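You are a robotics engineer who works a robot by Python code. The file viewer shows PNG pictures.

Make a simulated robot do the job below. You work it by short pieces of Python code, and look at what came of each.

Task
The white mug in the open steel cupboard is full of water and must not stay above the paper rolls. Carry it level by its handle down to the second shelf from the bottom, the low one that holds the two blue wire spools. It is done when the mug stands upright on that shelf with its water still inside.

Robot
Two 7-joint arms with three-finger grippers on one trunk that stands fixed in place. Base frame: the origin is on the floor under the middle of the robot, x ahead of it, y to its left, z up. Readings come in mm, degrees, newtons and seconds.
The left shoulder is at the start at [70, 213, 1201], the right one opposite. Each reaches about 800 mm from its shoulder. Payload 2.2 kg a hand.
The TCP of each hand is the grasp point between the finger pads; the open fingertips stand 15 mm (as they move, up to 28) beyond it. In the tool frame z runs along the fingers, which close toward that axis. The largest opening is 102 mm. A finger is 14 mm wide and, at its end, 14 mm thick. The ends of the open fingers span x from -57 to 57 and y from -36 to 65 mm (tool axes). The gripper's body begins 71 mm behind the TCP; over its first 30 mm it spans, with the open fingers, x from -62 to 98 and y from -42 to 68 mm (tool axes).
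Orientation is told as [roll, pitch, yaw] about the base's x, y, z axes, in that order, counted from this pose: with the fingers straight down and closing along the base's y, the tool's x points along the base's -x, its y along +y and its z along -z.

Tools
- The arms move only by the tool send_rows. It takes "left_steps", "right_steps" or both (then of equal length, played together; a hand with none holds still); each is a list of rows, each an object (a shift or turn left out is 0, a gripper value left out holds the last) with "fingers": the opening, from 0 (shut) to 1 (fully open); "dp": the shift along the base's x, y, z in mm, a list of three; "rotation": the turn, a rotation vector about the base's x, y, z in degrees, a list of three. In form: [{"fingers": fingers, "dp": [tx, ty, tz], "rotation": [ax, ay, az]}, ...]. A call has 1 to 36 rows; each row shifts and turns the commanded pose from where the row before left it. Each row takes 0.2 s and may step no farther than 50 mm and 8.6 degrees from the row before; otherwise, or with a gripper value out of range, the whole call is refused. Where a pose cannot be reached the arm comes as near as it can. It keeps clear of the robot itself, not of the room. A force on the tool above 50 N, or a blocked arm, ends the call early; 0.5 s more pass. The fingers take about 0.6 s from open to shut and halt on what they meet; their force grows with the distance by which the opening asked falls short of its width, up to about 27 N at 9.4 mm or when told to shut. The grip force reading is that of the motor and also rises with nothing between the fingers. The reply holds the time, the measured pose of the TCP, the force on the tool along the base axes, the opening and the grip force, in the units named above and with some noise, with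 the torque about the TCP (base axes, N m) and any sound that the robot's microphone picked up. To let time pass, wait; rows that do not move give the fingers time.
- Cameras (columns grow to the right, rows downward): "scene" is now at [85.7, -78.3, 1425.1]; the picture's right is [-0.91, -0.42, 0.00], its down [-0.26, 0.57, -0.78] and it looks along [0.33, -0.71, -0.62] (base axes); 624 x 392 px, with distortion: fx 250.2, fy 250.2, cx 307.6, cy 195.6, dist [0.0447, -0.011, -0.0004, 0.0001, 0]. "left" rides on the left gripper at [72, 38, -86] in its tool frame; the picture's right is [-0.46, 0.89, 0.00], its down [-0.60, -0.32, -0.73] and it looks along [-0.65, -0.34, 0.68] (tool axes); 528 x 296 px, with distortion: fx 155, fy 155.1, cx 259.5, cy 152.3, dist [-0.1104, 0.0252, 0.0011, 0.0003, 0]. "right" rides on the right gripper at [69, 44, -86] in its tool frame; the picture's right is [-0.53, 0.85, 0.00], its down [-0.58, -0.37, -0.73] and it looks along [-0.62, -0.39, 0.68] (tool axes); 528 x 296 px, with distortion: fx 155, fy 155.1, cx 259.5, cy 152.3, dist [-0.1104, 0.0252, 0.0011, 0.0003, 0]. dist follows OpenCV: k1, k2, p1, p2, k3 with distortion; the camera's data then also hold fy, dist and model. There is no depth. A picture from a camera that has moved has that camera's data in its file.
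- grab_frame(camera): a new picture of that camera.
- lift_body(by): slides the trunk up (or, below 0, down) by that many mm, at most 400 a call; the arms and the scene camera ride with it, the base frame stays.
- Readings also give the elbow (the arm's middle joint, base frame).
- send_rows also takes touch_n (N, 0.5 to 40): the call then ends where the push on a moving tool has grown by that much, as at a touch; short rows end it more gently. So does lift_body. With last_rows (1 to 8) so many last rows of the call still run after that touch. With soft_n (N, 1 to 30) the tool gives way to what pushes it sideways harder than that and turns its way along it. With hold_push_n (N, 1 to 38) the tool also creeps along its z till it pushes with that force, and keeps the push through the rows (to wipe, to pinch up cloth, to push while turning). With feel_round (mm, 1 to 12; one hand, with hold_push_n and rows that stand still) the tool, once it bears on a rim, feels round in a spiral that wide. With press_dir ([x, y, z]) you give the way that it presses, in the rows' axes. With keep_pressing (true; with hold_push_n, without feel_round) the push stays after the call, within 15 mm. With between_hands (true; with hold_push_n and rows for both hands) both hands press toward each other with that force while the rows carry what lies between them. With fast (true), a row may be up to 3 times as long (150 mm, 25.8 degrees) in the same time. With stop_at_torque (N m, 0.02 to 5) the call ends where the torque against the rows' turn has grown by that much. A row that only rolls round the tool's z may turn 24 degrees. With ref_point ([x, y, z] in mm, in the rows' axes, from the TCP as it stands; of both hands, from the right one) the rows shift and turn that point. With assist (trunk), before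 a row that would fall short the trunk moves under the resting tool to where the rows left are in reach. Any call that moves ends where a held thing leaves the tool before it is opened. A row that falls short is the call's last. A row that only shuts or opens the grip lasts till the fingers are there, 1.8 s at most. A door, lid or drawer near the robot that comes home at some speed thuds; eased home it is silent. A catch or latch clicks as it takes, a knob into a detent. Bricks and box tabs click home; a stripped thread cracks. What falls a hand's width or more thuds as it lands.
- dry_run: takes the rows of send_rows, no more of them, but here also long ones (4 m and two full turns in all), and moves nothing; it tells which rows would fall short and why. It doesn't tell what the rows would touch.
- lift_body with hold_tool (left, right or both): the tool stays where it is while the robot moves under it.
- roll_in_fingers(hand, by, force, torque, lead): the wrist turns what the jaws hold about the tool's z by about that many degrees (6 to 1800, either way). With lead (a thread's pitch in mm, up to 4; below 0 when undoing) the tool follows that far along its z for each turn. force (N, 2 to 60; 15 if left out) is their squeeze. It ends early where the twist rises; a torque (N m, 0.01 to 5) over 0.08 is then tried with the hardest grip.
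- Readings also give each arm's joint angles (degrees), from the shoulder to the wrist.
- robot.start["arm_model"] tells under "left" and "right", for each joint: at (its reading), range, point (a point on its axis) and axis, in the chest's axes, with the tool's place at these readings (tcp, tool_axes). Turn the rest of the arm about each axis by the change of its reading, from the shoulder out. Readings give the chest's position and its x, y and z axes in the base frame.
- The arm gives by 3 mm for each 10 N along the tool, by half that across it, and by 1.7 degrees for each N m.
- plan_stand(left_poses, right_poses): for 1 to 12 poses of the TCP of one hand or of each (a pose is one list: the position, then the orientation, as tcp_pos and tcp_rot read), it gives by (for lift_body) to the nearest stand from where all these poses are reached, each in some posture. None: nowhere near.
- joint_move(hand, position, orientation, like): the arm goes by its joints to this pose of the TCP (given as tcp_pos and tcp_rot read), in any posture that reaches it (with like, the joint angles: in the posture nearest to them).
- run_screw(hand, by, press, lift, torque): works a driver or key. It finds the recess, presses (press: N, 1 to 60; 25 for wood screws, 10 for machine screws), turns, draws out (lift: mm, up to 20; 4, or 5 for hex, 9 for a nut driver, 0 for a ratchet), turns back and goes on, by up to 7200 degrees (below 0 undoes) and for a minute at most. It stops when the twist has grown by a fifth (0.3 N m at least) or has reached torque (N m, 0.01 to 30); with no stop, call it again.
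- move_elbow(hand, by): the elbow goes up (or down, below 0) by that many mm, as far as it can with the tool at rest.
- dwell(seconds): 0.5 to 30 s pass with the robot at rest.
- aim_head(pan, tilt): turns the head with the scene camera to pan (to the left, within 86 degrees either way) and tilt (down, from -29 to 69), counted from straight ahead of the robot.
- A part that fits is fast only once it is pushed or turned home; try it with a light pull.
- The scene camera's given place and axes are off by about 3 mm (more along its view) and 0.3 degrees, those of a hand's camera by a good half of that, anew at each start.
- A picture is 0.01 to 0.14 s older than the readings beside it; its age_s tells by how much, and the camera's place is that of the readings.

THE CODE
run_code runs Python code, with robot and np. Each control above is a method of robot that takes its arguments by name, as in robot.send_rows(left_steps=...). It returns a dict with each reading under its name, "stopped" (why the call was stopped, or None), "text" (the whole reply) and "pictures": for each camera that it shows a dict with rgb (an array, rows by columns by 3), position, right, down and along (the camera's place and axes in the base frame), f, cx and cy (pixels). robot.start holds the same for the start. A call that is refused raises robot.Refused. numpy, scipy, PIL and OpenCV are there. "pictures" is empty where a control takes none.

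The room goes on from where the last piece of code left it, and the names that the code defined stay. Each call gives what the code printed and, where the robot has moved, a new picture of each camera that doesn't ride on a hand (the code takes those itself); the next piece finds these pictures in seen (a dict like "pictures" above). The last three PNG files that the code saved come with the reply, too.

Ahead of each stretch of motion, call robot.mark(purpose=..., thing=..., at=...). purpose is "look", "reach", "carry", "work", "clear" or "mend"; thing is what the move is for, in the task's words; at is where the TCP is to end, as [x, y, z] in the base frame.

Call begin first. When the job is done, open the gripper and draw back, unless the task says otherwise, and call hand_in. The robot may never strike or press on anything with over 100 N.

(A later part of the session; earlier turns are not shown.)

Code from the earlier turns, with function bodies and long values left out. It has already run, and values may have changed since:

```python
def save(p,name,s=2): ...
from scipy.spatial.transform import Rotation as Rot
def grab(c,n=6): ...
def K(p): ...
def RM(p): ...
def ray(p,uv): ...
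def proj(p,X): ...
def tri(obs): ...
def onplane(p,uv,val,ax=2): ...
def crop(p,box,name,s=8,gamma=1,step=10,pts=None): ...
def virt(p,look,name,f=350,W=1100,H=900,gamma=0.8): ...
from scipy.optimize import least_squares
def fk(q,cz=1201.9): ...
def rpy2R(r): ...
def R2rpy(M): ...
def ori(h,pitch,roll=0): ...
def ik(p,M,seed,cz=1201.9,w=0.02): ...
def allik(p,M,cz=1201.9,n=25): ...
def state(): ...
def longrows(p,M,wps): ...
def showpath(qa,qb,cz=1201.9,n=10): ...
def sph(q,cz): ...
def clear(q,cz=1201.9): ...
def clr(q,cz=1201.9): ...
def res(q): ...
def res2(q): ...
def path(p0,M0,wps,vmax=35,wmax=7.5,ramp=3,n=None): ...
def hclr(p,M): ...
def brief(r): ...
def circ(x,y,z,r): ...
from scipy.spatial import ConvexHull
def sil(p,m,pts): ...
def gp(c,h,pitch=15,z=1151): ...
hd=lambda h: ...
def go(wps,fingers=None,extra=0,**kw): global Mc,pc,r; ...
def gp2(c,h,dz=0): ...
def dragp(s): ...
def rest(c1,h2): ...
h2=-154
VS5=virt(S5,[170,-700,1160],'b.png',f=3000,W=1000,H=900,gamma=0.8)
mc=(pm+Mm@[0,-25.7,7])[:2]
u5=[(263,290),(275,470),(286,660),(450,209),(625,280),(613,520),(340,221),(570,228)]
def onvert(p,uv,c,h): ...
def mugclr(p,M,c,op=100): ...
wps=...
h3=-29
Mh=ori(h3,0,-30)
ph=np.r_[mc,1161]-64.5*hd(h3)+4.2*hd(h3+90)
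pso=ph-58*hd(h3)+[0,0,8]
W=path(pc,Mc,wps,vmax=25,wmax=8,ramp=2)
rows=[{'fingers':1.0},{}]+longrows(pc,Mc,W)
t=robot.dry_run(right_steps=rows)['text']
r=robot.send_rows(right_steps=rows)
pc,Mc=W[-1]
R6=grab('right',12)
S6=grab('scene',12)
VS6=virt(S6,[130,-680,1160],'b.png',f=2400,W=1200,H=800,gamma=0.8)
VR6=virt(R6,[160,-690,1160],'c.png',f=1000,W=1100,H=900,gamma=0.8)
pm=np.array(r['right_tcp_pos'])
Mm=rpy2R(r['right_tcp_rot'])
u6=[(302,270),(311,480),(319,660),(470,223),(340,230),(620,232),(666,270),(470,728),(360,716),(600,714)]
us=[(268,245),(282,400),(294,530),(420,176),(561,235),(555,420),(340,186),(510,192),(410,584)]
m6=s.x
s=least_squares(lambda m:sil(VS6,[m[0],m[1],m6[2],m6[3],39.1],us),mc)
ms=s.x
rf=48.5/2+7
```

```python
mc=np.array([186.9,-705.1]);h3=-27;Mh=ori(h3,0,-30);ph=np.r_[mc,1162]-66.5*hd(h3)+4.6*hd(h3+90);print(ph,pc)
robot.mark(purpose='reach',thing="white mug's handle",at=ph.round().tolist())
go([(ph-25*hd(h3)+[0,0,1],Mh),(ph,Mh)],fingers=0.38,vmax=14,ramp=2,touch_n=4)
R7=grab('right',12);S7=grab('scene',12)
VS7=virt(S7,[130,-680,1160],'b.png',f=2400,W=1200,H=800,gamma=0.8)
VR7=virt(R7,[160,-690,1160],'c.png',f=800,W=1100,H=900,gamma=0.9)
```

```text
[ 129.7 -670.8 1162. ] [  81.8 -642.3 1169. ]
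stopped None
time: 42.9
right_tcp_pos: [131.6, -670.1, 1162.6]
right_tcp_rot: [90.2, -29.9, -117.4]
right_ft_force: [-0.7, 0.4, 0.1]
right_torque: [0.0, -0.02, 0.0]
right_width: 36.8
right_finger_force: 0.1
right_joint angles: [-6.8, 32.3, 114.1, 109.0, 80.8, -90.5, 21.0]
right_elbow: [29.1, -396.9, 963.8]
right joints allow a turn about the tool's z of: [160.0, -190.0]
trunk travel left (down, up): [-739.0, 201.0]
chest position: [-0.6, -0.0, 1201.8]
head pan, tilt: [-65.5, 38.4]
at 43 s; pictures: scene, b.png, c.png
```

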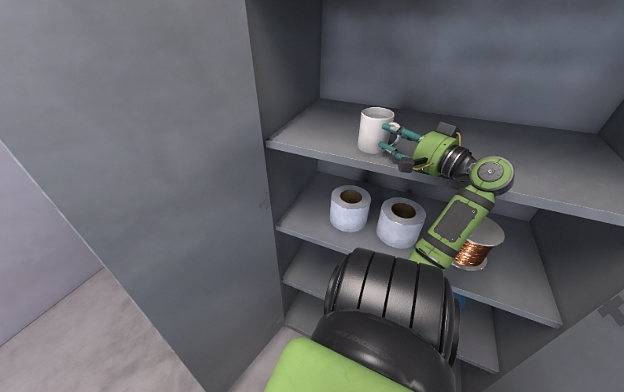

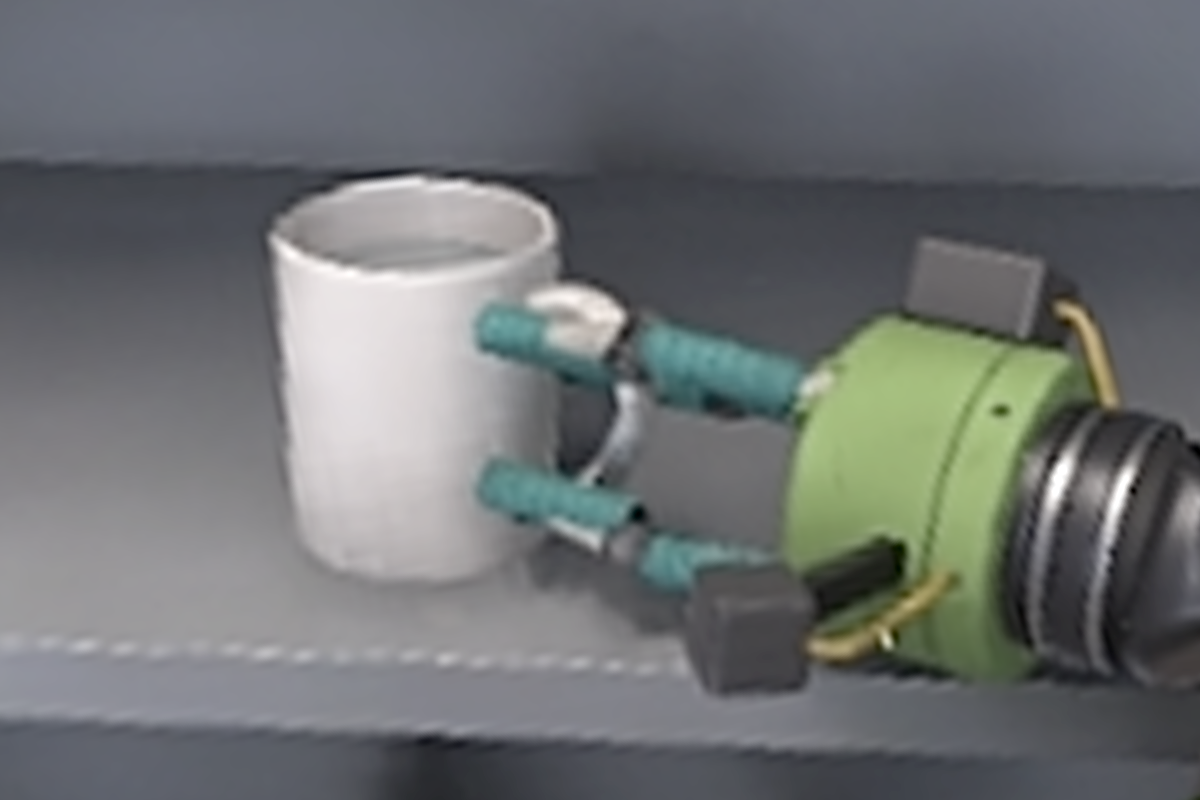

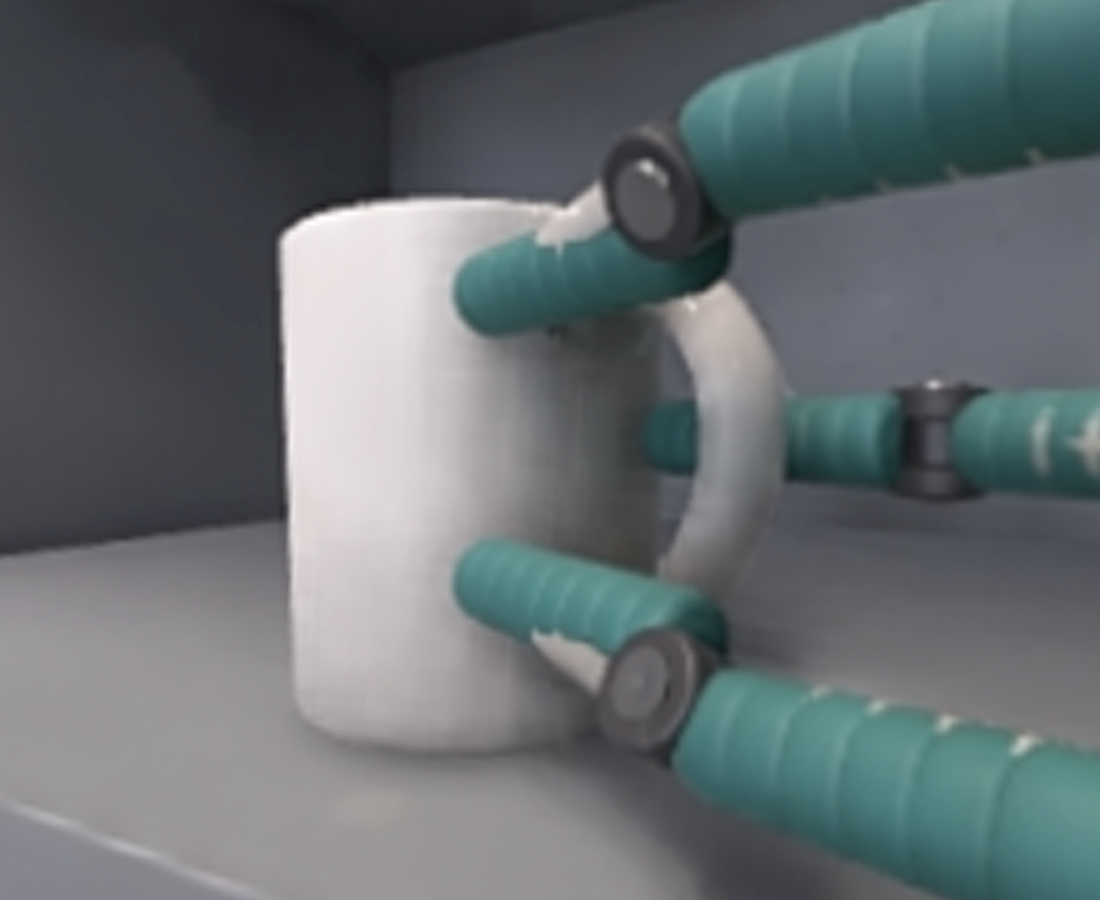

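```python
d=-1.2*hd(h3+90)
r=robot.send_rows(right_steps=[{'fingers':0.28,'dp':d.tolist()},{'fingers':0.22},{'fingers':0.17},{'fingers':0.0},{},{},{}]);brief(r);pc=pc+d
R8=grab('right',10);S8=grab('scene',10)
VS8=virt(S8,[130,-680,1160],'b.png',f=2400,W=1200,H=800,gamma=0.8)
VR8=virt(R8,[160,-690,1160],'c.png',f=800,W=1100,H=900,gamma=0.9);r8=r
```

```text
stopped None
time: 45.1
right_tcp_pos: [130.5, -672.1, 1163.2]
right_tcp_rot: [89.9, -30.1, -116.8]
right_ft_force: [0.5, 2.1, -0.5]
right_mean force: [1.06, 1.39, 1.37]
right_torque: [0.04, 0.1, 0.06]
right_width: 19.0
right_finger_force: 25.3
right_joint angles: [-7.1, 32.7, 114.3, 108.2, 81.1, -90.7, 20.5]
right_elbow: [28.5, -398.6, 964.4]
right joints allow a turn about the tool's z of: [160.0, -190.0]
trunk travel left (down, up): [-739.0, 201.0]
chest position: [-0.1, 0.2, 1201.8]
head pan, tilt: [-65.5, 38.4]
at 45 s; pictures: scene, b.png, c.png
```

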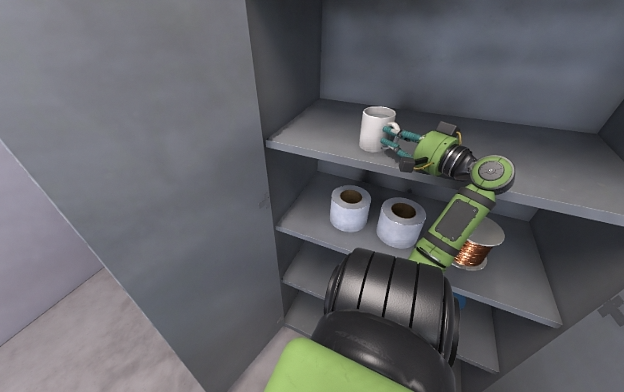

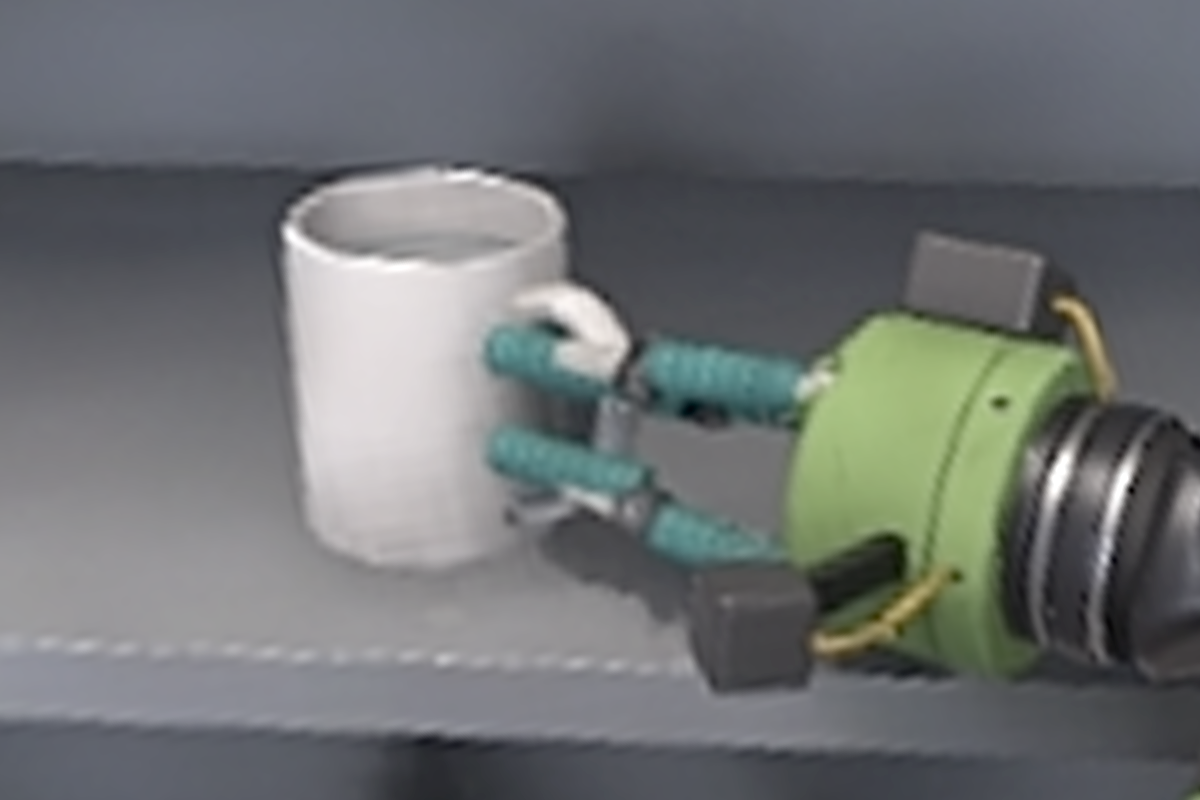

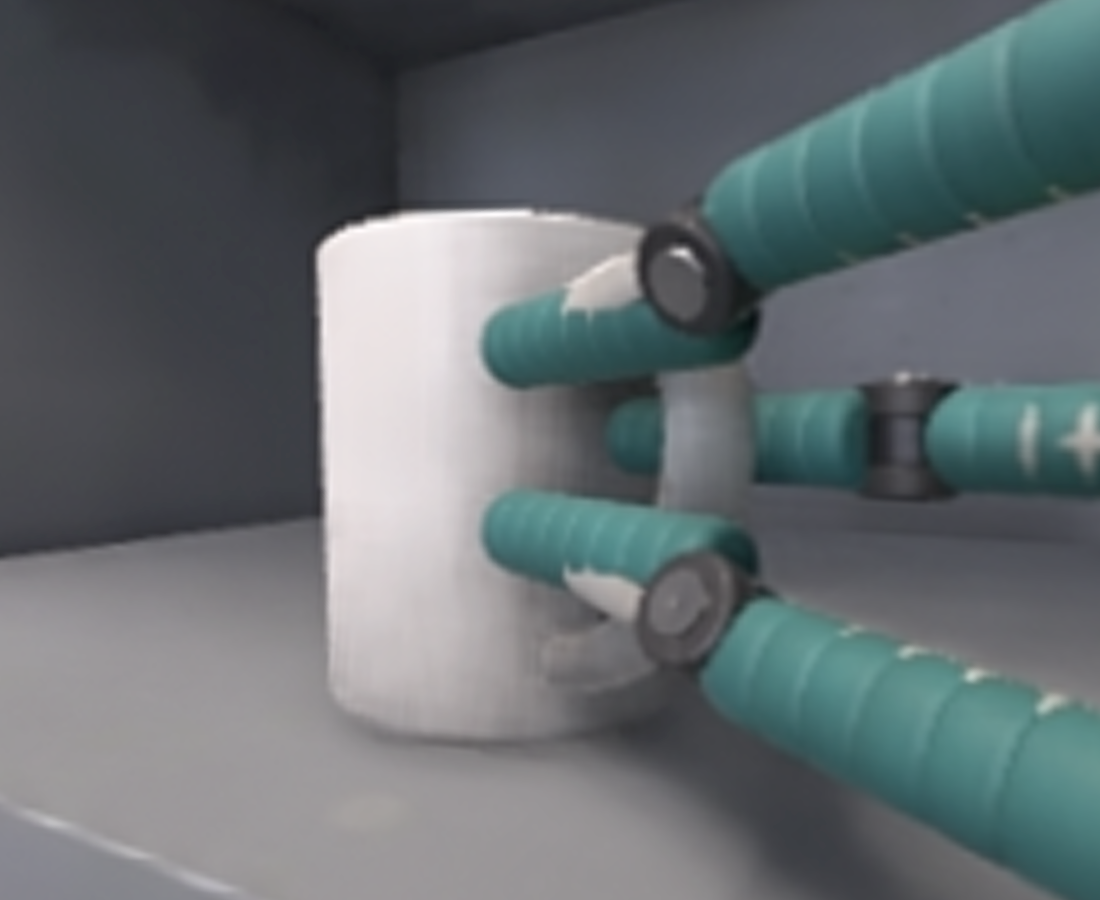

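```python
robot.mark(purpose='carry',thing='white mug',at=(pc+[0,0,18]).round().tolist())
go([(pc+[0,0,18],Mc)],vmax=5,ramp=2,extra=3);r9=r
R9=grab('right',6);S9=grab('scene',6)
VS9=virt(S9,[130,-680,1160],'b.png',f=2400,W=1200,H=800,gamma=0.8)
VR9=virt(R9,[160,-690,1178],'c.png',f=800,W=1100,H=900,gamma=0.9)
```

```text
stopped None
time: 47.7
right_tcp_pos: [128.6, -672.4, 1179.5]
right_tcp_rot: [89.9, -29.9, -116.9]
right_ft_force: [-0.2, -0.1, -5.6]
right_mean force: [-0.17, -0.05, -5.91]
right_torque: [0.28, 0.28, -0.01]
right_width: 18.3
right_finger_force: 25.4
right_joint angles: [-8.3, 34.9, 114.9, 109.0, 81.0, -91.1, 23.9]
right_elbow: [25.5, -406.6, 974.5]
right joints allow a turn about the tool's z of: [150.0, -190.0]
trunk travel left (down, up): [-739.0, 201.0]
chest position: [0.7, -1.6, 1201.5]
head pan, tilt: [-65.5, 38.4]
at 48 s; pictures: scene, b.png, c.png
```

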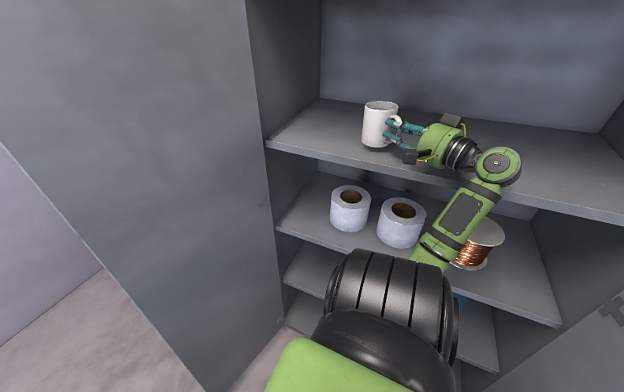

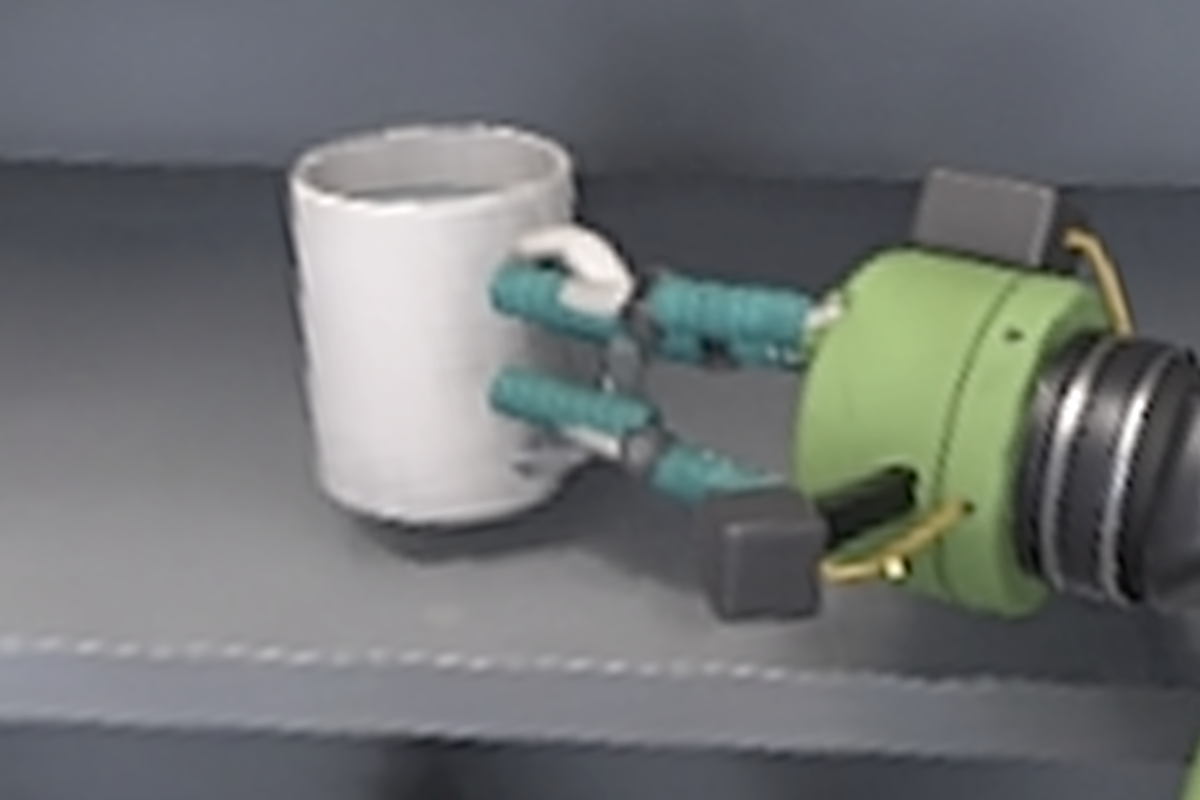

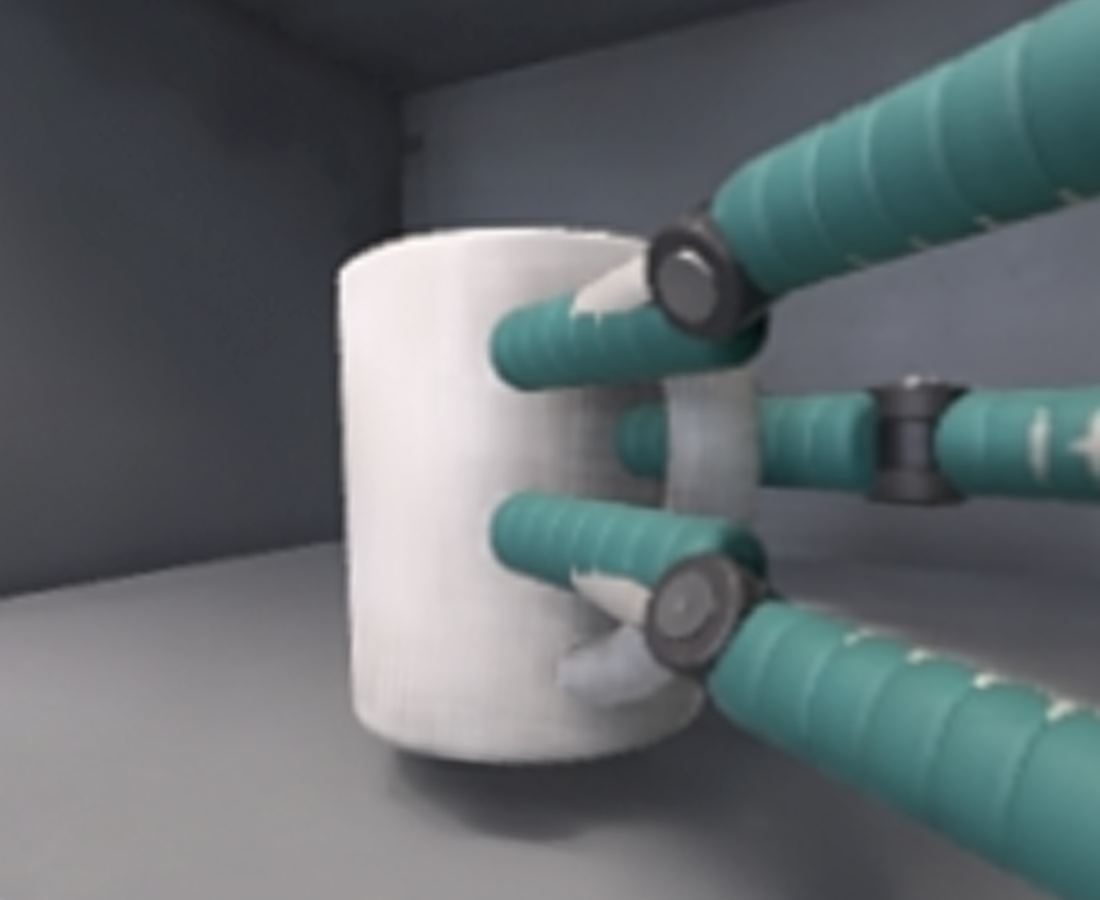

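```python
from scipy.ndimage import map_coordinates,gaussian_filter
def mugpts(m):
    P=np.r_[circ(0,0,-47.5,35.5),circ(0,0,-46.3,38),circ(0,0,-43.5,39.1),circ(0,0,45.5,39.1),circ(0,0,47.5,37.5)]
    return Rot.from_rotvec(np.radians([m[3],m[4],0])).apply(P)+m[:3]
def sil2(p,m,pts):
    E=ConvexHull(proj(p,mugpts(m))).equations;return (np.array(pts)@E[:,:2].T+E[:,2]).max(1)
u9=[(338,290),(342,450),(348,600),(352,700),(380,244),(450,229),(530,227),(620,234),(390,744),(450,759),(530,763),(620,754),(680,730),(701,700)]
s9=[(290,190),(302,320),(316,460),(440,124),(350,139),(540,137),(575,185),(440,526),(360,514),(520,510)]
s=least_squares(lambda m:np.r_[sil2(VR9,m,u9)/5,sil2(VS9,m+[-3.4,1,0,0,0],s9)/10],[182,-712,1168,0,0]);print(s.x,s.fun);m9=s.x
u8=[(316,270),(322,450),(326,600),(329,690),(360,222),(430,210),(530,210),(620,223),(370,725),(450,739),(530,739),(620,726)]
s8=[(283,230),(293,380),(305,510),(430,168),(340,182),(530,184),(568,230),(420,568)]
s=least_squares(lambda m:np.r_[sil2(VR8,m,u8)/5,sil2(VS8,m+[-3.4,1,0,0,0],s8)/10],[182,-712,1155,0,0]);print('on shelf',s.x)
r=robot.dwell(seconds=1.5);print(r['right_mean force'],r['right_width'],r['right_torque'])
R10=grab('right',6)
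def edges(p):
    g=gaussian_filter(p['rgb'].astype(float).mean(2),0.7);out=[]
    for uv,n in [((338,300),(1,0)),((352,690),(1,0)),((480,228),(0,1)),((520,763),(0,-1))]:
        ts=np.linspace(-45,45,181);X=[ray(VR9,(uv[0]+n[0]*t,uv[1]+n[1]*t)) for t in ts];U=proj(R9,[o+150*d for o,d in X])
        v=map_coordinates(g,[U[:,1],U[:,0]],order=3);out.append(ts[np.argmax(np.abs(np.gradient(v)))]/800*140)
    return np.array(out)
print(edges(R9),edges(R10))
```

```text
[ 179.6 -714.1 1168.6    0.9    2.3] [-0.2 -0.1 -0.4 -0.6  0.3  0.6  0.1 -0.1 -0.1  0.1  0.1  0.7  0.3 -0.6
  0.7  0.7  0.6  0.1 -0.  -0.3 -0.3  0.1  0.2 -0.4]
on shelf [ 183.8 -712.3 1154.8   -0.3    0.6]
[-0.05, -0.14, -5.62] 18.3 [0.24, 0.27, -0.01]
[0.2 0.1 0.  0.5] [0.2 0.2 0.1 0.4]
at 49 s; pictures: scene
```

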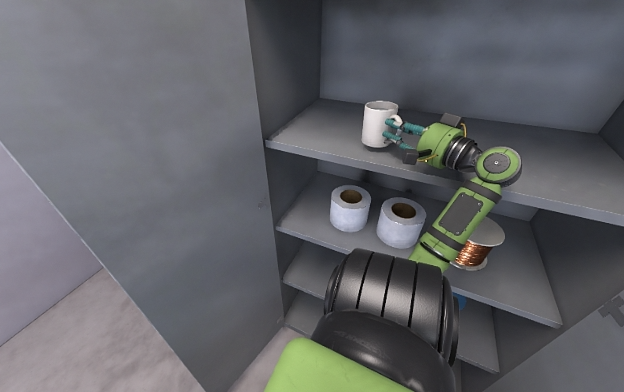

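```python
Rz=lambda a:Rot.from_euler('z',a,degrees=True).as_matrix()
pm=np.array(r9['right_tcp_pos']);Mm=rpy2R(r9['right_tcp_rot']);mug_t=Mm.T@(m9[:3]-pm)
Ml=Rot.from_rotvec(np.radians([-0.9,-2.1,0])).as_matrix()@Mc
Mo=Rz(12)@Ml;po=np.array([190,-513,1195.]);print('mug out',po+Mo@mug_t,'wrist',po-213*Mo[:,2])
wps=[(pc+[10,28,12],Rz(2)@Ml),(po,Mo)]
print(robot.dry_run(right_steps=longrows(pc,Mc,wps+[([235,-675,1185],Rz(-3)@Ml),([235,-675,1150],Rz(-3)@Ml),([160,-630,1160],Rz(-3)@Ml)]))['text'])
robot.mark(purpose='carry',thing='white mug',at=po.tolist())
go(wps,vmax=18,wmax=4,ramp=4,extra=2)
R11=grab('right',6);S11=grab('scene',6);print(edges(R11));save(R11,'a.png');save(grab('left',3),'b.png')
```

```text
mug out [ 248.9 -543.3 1186.8] wrist [ -15.6 -457.9 1186.5]
every row is in reach
stopped None
time: 52.5
right_tcp_pos: [189.8, -512.1, 1194.7]
right_tcp_rot: [92.7, -29.8, -106.3]
right_ft_force: [-0.3, -0.3, -5.8]
right_mean force: [0.15, 0.55, -5.48]
right_torque: [0.19, 0.31, 0.05]
right_width: 18.3
right_finger_force: 25.7
right_joint angles: [-1.5, 22.9, 111.5, 139.1, 93.3, -95.8, 41.7]
right_elbow: [52.9, -356.0, 931.8]
right joints allow a turn about the tool's z of: [130.0, -210.0]
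trunk travel left (down, up): [-739.0, 201.0]
chest position: [0.7, -1.4, 1201.2]
head pan, tilt: [-65.5, 38.4]
[0.2 0.3 0.  0.2]
at 53 s; pictures: scene, a.png, b.png
```

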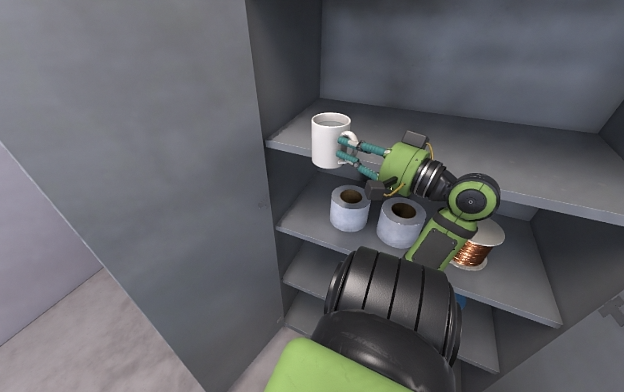

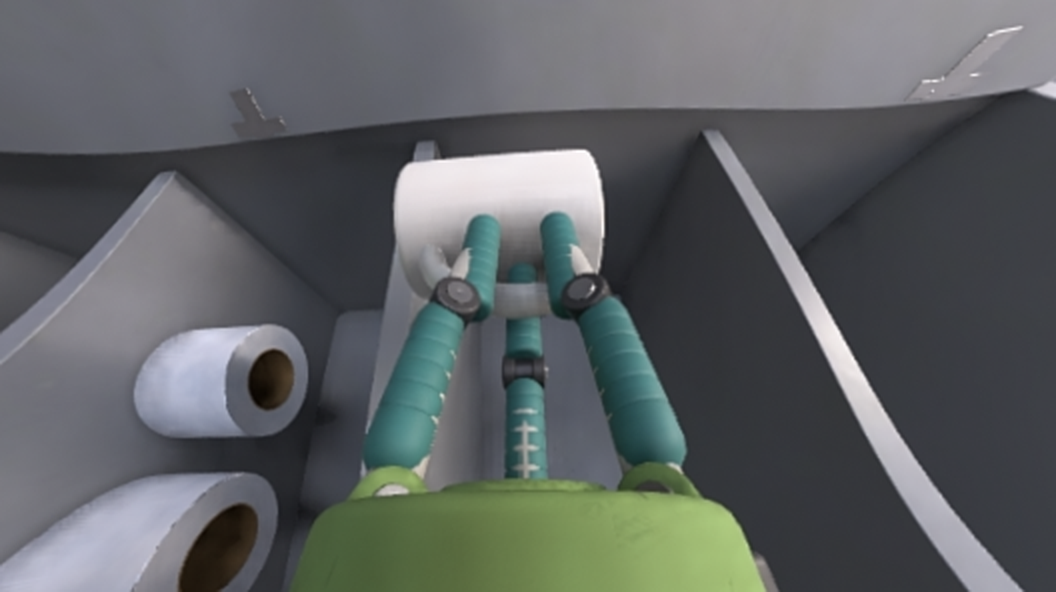

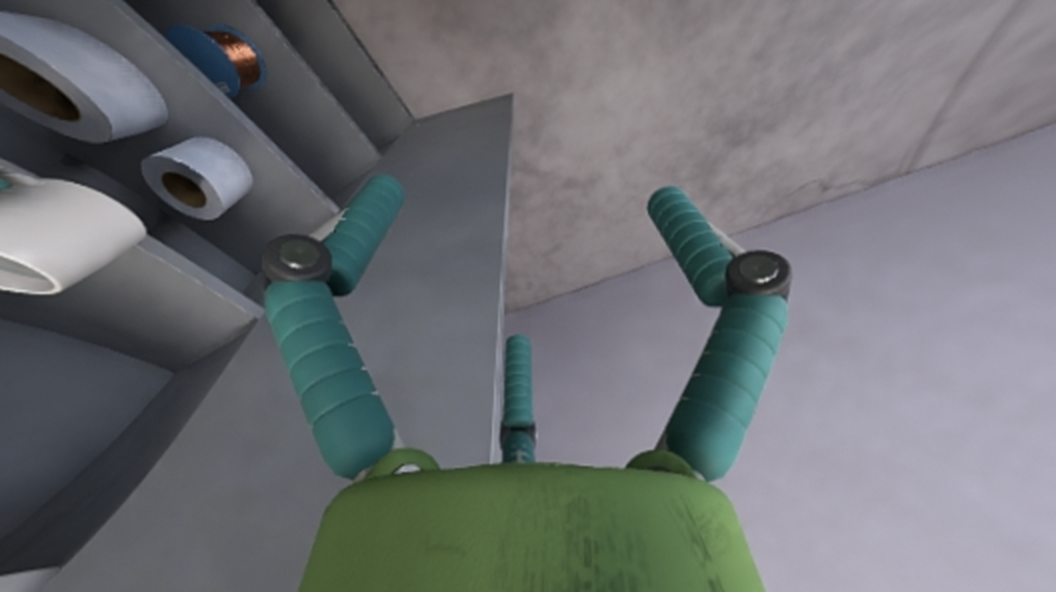

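```python
robot.mark(purpose='carry',thing='white mug',at=[190,-513,500])
r=robot.lift_body(by=-350);brief(r)
R12=grab('right',6);S12=grab('scene',6);L12=grab('left',6);print(edges(R12));save(R12,'a.png');save(L12,'b.png');save(S12,'c.png')
```

```text
stopped None
time: 57.2
right_tcp_pos: [190.3, -511.4, 845.7]
right_tcp_rot: [92.7, -29.8, -106.3]
right_ft_force: [-0.2, -0.1, -5.8]
right_torque: [0.15, 0.34, 0.0]
right_width: 18.3
right_finger_force: 25.8
right_joint angles: [-1.5, 23.1, 111.4, 139.1, 93.2, -95.8, 41.9]
right_elbow: [55.0, -355.7, 584.4]
trunk travel left (down, up): [-389.0, 551.0]
chest position: [0.4, -1.1, 850.0]
head pan, tilt: [-65.5, 38.4]
[ 0.2  0.3  0.4 -0.1]
at 57 s; pictures: scene, a.png, b.png, c.png
```

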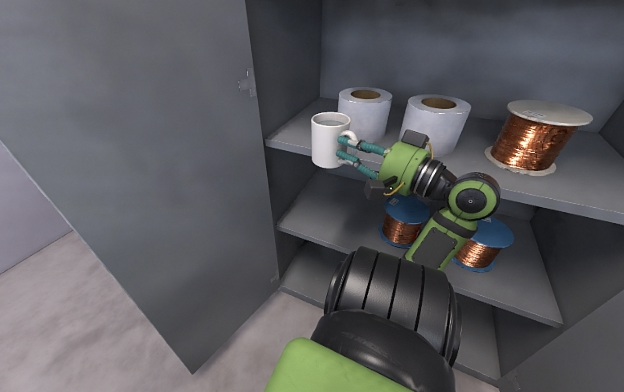

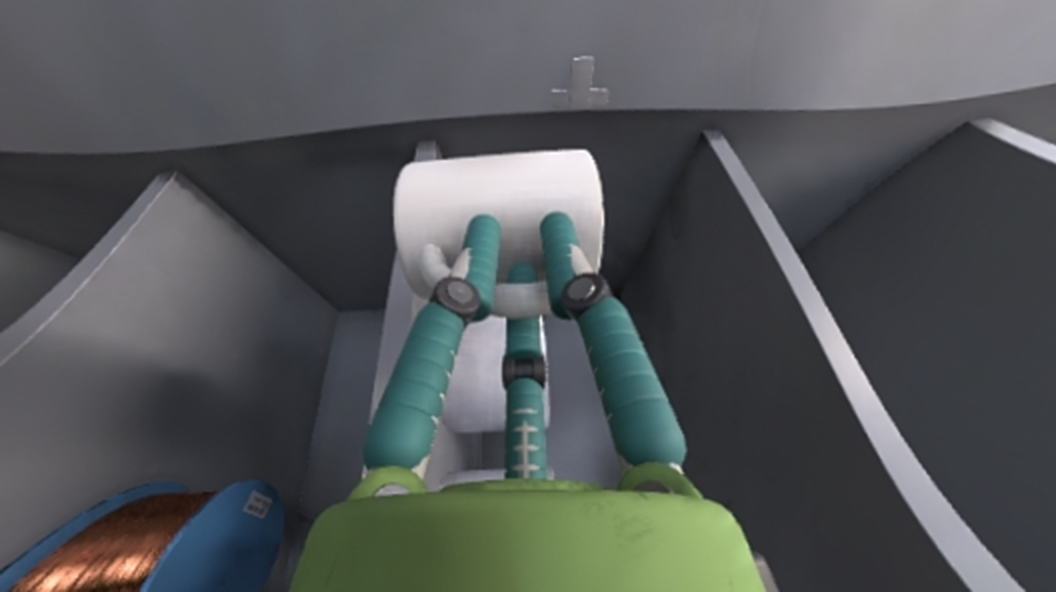

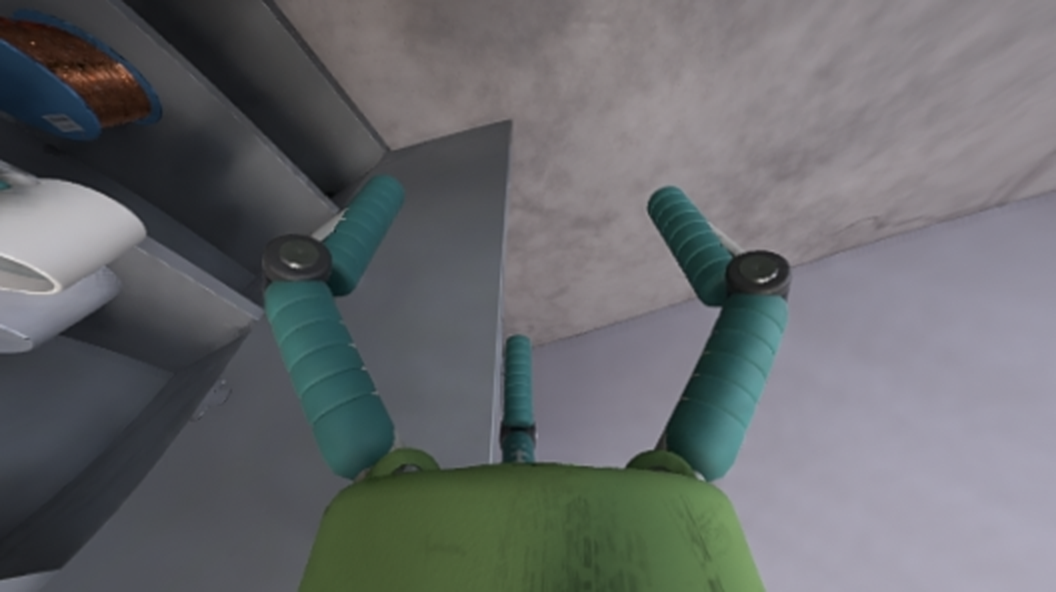

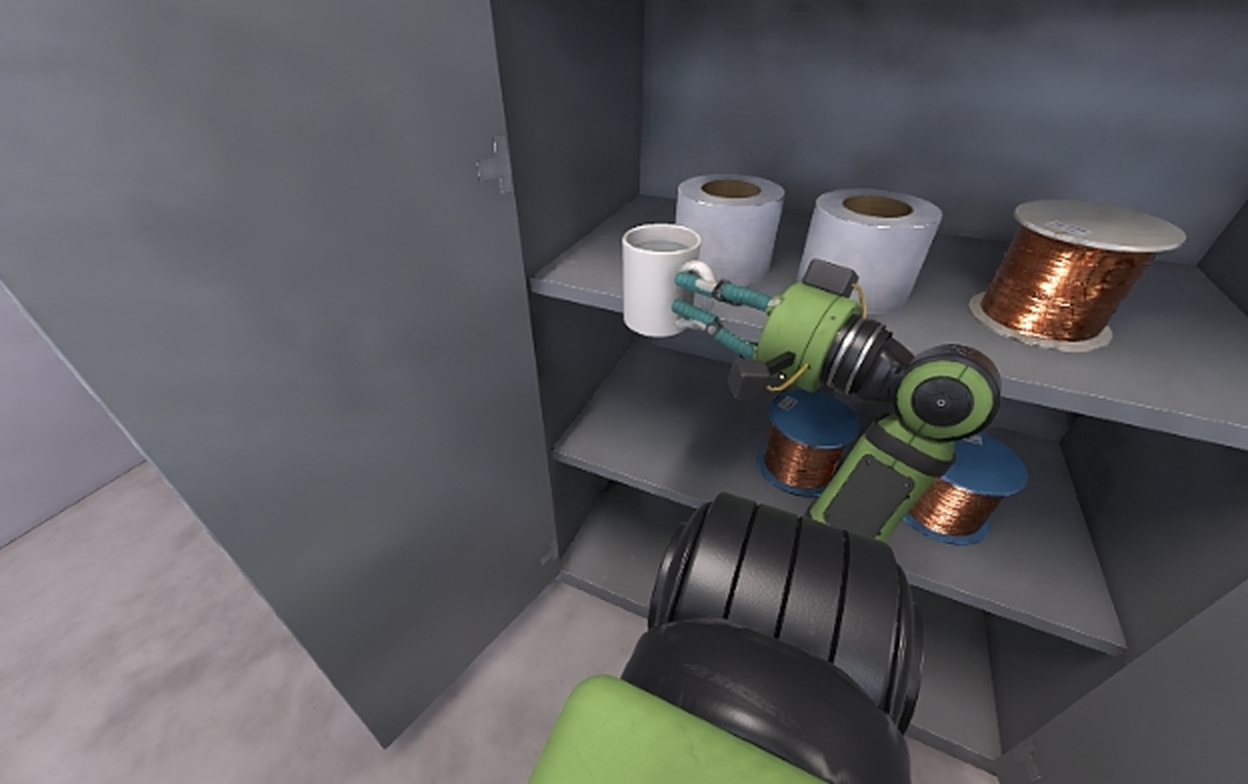

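```python
r=robot.lift_body(by=-350);brief(r);r13=r
R13=grab('right',8);S13=grab('scene',8);print(edges(R13));save(R13,'a.png');save(S13,'c.png')
```

```text
stopped None
time: 61.3
right_tcp_pos: [191.3, -511.1, 559.2]
right_tcp_rot: [92.7, -29.8, -106.3]
right_ft_force: [0.5, -0.3, -5.5]
right_torque: [0.16, 0.31, 0.0]
right_width: 18.3
right_finger_force: 25.3
right_joint angles: [-1.3, 22.8, 111.4, 139.1, 93.2, -95.8, 41.6]
right_elbow: [51.0, -354.5, 303.1]
right hand out of reach, approached as far as the arm can: row 1 (row 1: the arm would meet the robot's body; short by 65.0 mm and 0.0 degrees)
trunk travel left (down, up): [-104.0, 836.0]
chest position: [1.6, 0.0, 565.6]
head pan, tilt: [-65.5, 38.4]
[0.2 0.3 0.3 0.5]
at 61 s; pictures: scene, a.png, c.png
```

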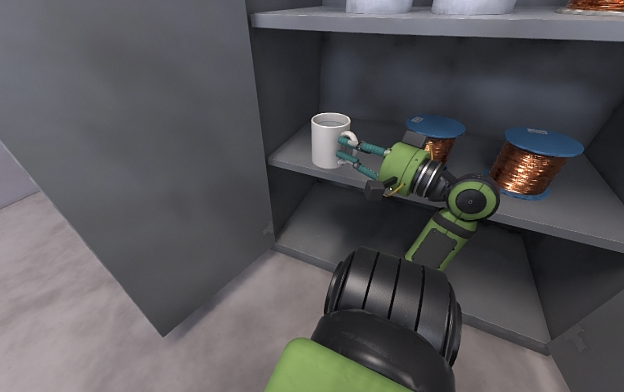

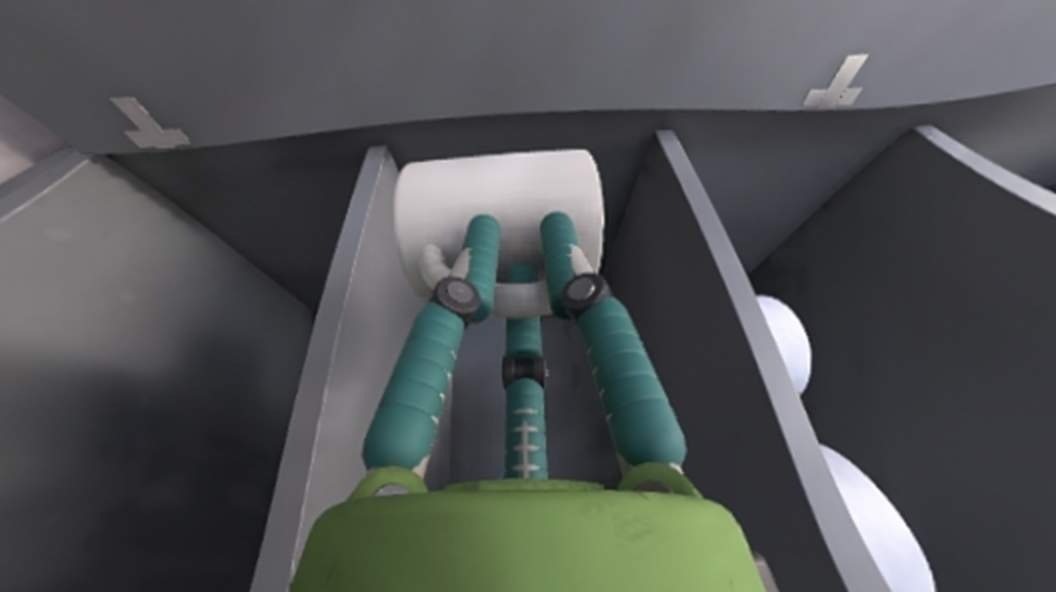

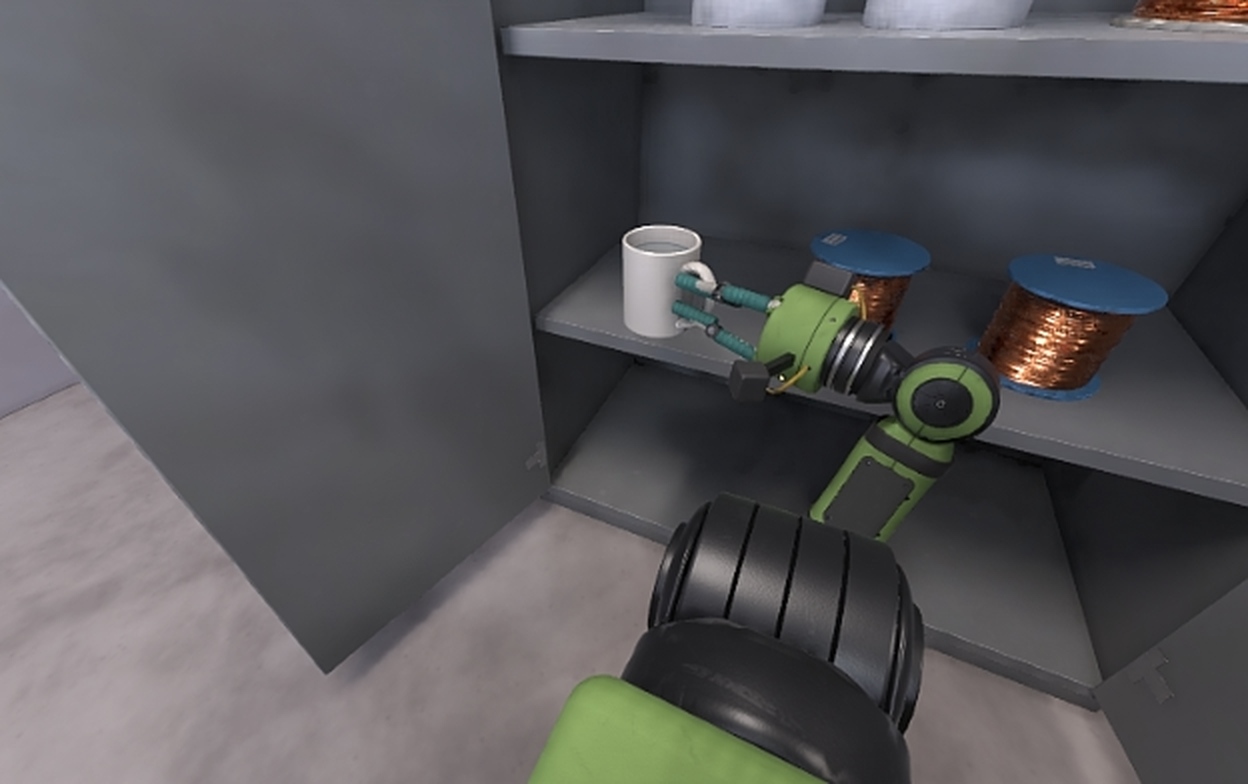

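```python
for uv in [(193.5,74),(175,140),(150,270)]: print(onplane(R13,uv,-622,1))
for uv in [(268.5,158),(560,230)]: print(onplane(S13,uv,-627,1))
print('spool top',tri([(S13,(435,126.5)),(S12,(407,210))]))
Mp=Rz(-3)@Ml;pp=np.array([245,-672,465.]);print('mug',pp+Mp@mug_t,'wrist',pp-213*Mp[:,2])
print(robot.dry_run(right_steps=[{'dp':[0,0,0]}])['text'])
for dz in (1000,-1000):
    print(robot.dry_run(right_steps=[{'dp':[150,-150,0]},{'dp':[0,0,dz]}])['text'])
    for z in (560,495): print(z,np.linalg.norm(np.array([340,-663,z+dz])-213.5*Mc[:,2]-[70,-213,565])-583)
print(robot.dry_run(right_steps=longrows(np.array([190,-513,560.]),Mc,[([225,-615,525],Rz(2)@Ml),(pp+[0,0,15],Mp),(pp-[0,0,8],Mp),(pp-75*hd(-30)+[0,0,10],Mp)]))['text'])
```

```text
[ 458.1 -622.   414.7]
[ 275.4 -622.   414.3]
[  89.5 -622.   417. ]
[ 464.7 -627.   412.1]
[-228.3 -627.   407.7]
spool top (array([  46.3, -773.2,  525.7]), [array([0., 0.]), array([-0., -0.])])
mug [ 294.1 -716.5  456.8] wrist [  60.7 -565.6  456.5]
every row is in reach
right hand would fall short: row 2 (row 2: the arm is stretched; short by 561.0 mm and 0.0 degrees; the last pose is in reach with the trunk moved by 650.0 mm; with assist the robot looks for a place from which the rows are in reach)
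560 481.4870531690485
495 421.54552892236575
right hand would fall short: row 2 (row 2: the arm is stretched; short by 585.0 mm and 0.0 degrees; no clear posture reaches the last pose from here; with assist the robot looks for a place from which the rows are in reach)
560 506.54253802279845
495 567.2530049839261
every row is in reach
at 61 s; pictures: scene
```

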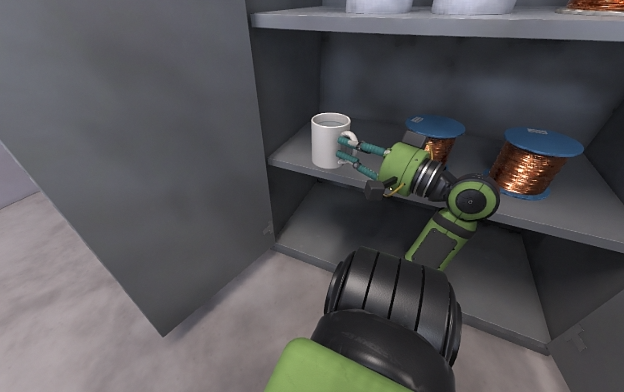

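```python
pc=np.array([190,-513,560.])
robot.mark(purpose='carry',thing='white mug',at=pp.tolist())
go([([226,-618,515],Rz(2)@Ml),(pp+[0,0,21],Mp)],vmax=18,wmax=4,ramp=4,extra=2);r14=r
R14=grab('right',8);S14=grab('scene',8);print(edges(R14));save(R14,'a.png')
VS14=virt(S14,[230,-680,460],'b.png',f=1900,W=1200,H=800,gamma=0.8)
```

```text
stopped None
time: 64.7
right_tcp_pos: [244.9, -670.1, 484.8]
right_tcp_rot: [92.8, -29.6, -121.3]
right_ft_force: [-0.1, -0.2, -5.8]
right_mean force: [-0.5, -0.52, -5.43]
right_torque: [0.23, 0.25, -0.03]
right_width: 18.3
right_finger_force: 25.8
right_joint angles: [6.8, 21.6, 93.8, 114.7, 67.1, -75.6, 16.5]
right_elbow: [99.4, -351.4, 298.5]
right joints allow a turn about the tool's z of: [180.0, -200.0]
trunk travel left (down, up): [-104.0, 836.0]
chest position: [1.6, -0.1, 565.5]
head pan, tilt: [-65.5, 38.4]
[0.2 0.4 0.4 0. ]
at 65 s; pictures: scene, a.png, b.png
```

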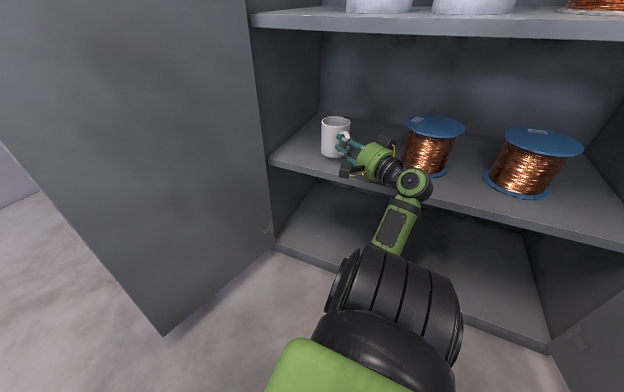

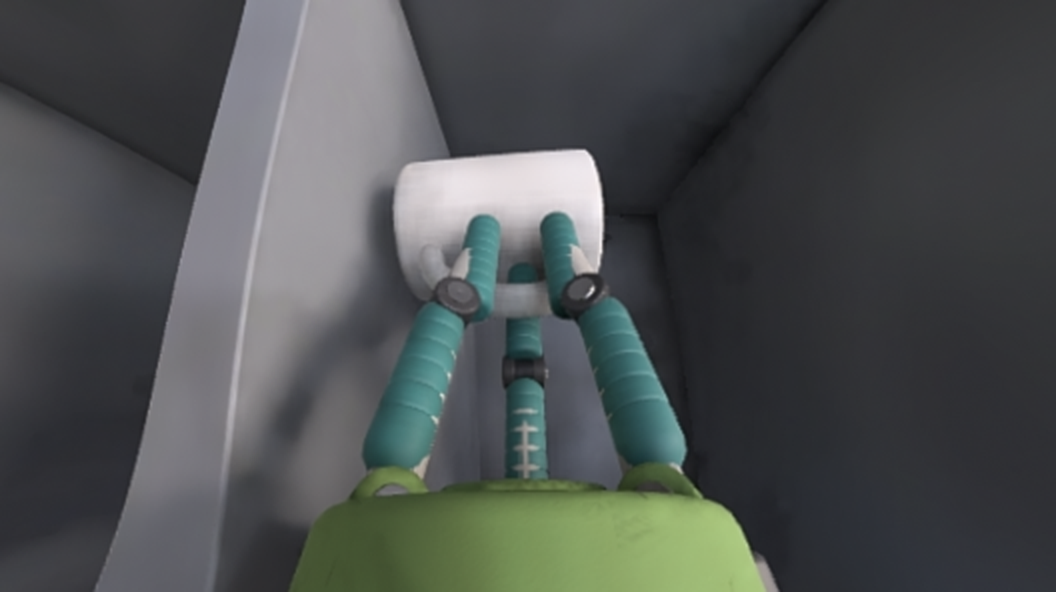

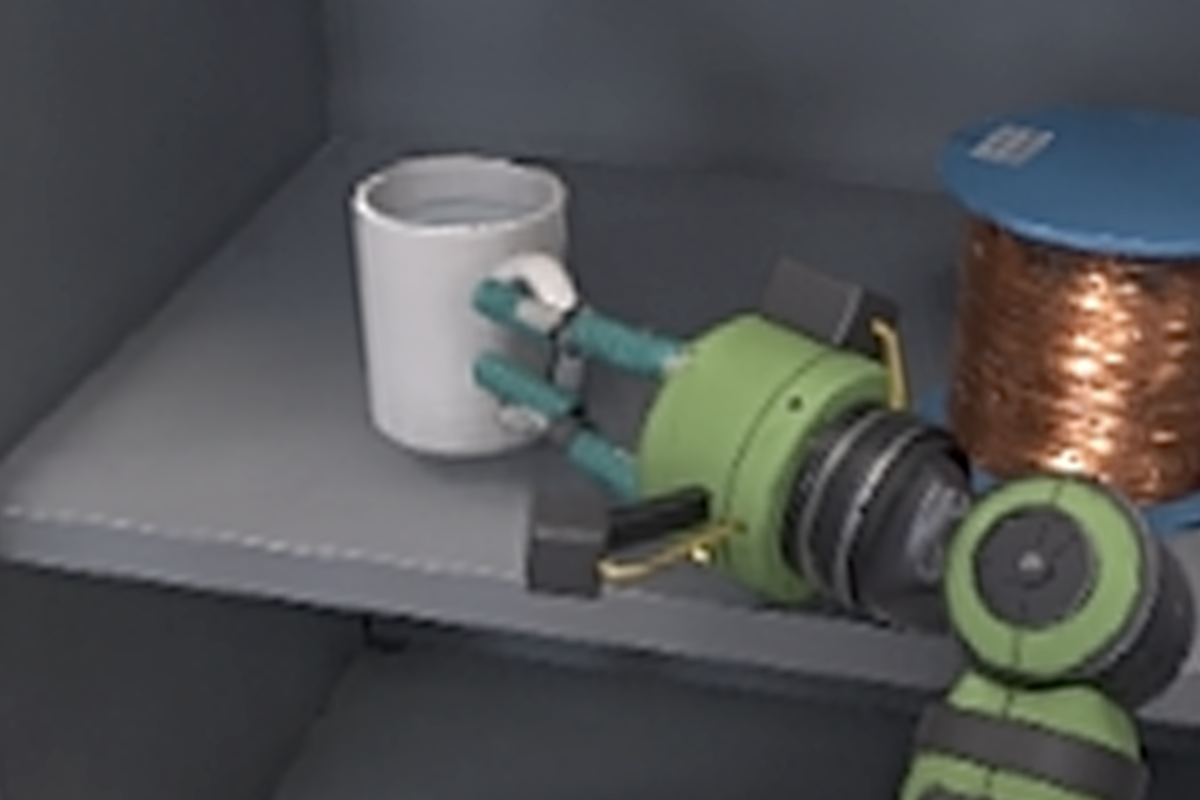

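```python
rows=[{'dp':[0,0,-2]},{'dp':[0,0,-3]},{'dp':[0,0,-3]},{'dp':[0,0,-2]}]+[{'dp':[0,0,-1]} for _ in range(18)]
r=robot.send_rows(right_steps=rows,touch_n=4.5);brief(r)
R15=grab('right',6);S15=grab('scene',6);print(edges(R15));save(R15,'a.png')
VS15=virt(S15,[230,-680,460],'b.png',f=1900,W=1200,H=800,gamma=0.8)
```

```text
stopped stopped in row 16 (right hand): the force on the tool changed by as much as was asked; the commanded pose now lies on the row's line, as far along as the tool got
time: 68.3
right_tcp_pos: [244.1, -670.0, 468.0]
right_tcp_rot: [93.7, -30.2, -121.7]
right_ft_force: [0.6, -0.1, -1.0]
right_torque: [0.0, 0.04, -0.01]
right_width: 18.3
right_finger_force: 26.3
right_joint angles: [6.8, 19.3, 94.3, 113.4, 68.9, -74.2, 12.1]
right_elbow: [102.7, -338.7, 293.0]
right joints allow a turn about the tool's z of: [190.0, -190.0]
trunk travel left (down, up): [-104.0, 836.0]
chest position: [1.5, 0.2, 565.5]
head pan, tilt: [-65.5, 38.4]
stopped in row 16 (right hand): the force on the tool changed by as much as was asked; the commanded pose now lies on the row's line, as far along as the tool got
[0.2 0.3 0.4 1.8]
at 68 s; pictures: scene, a.png, b.png
```

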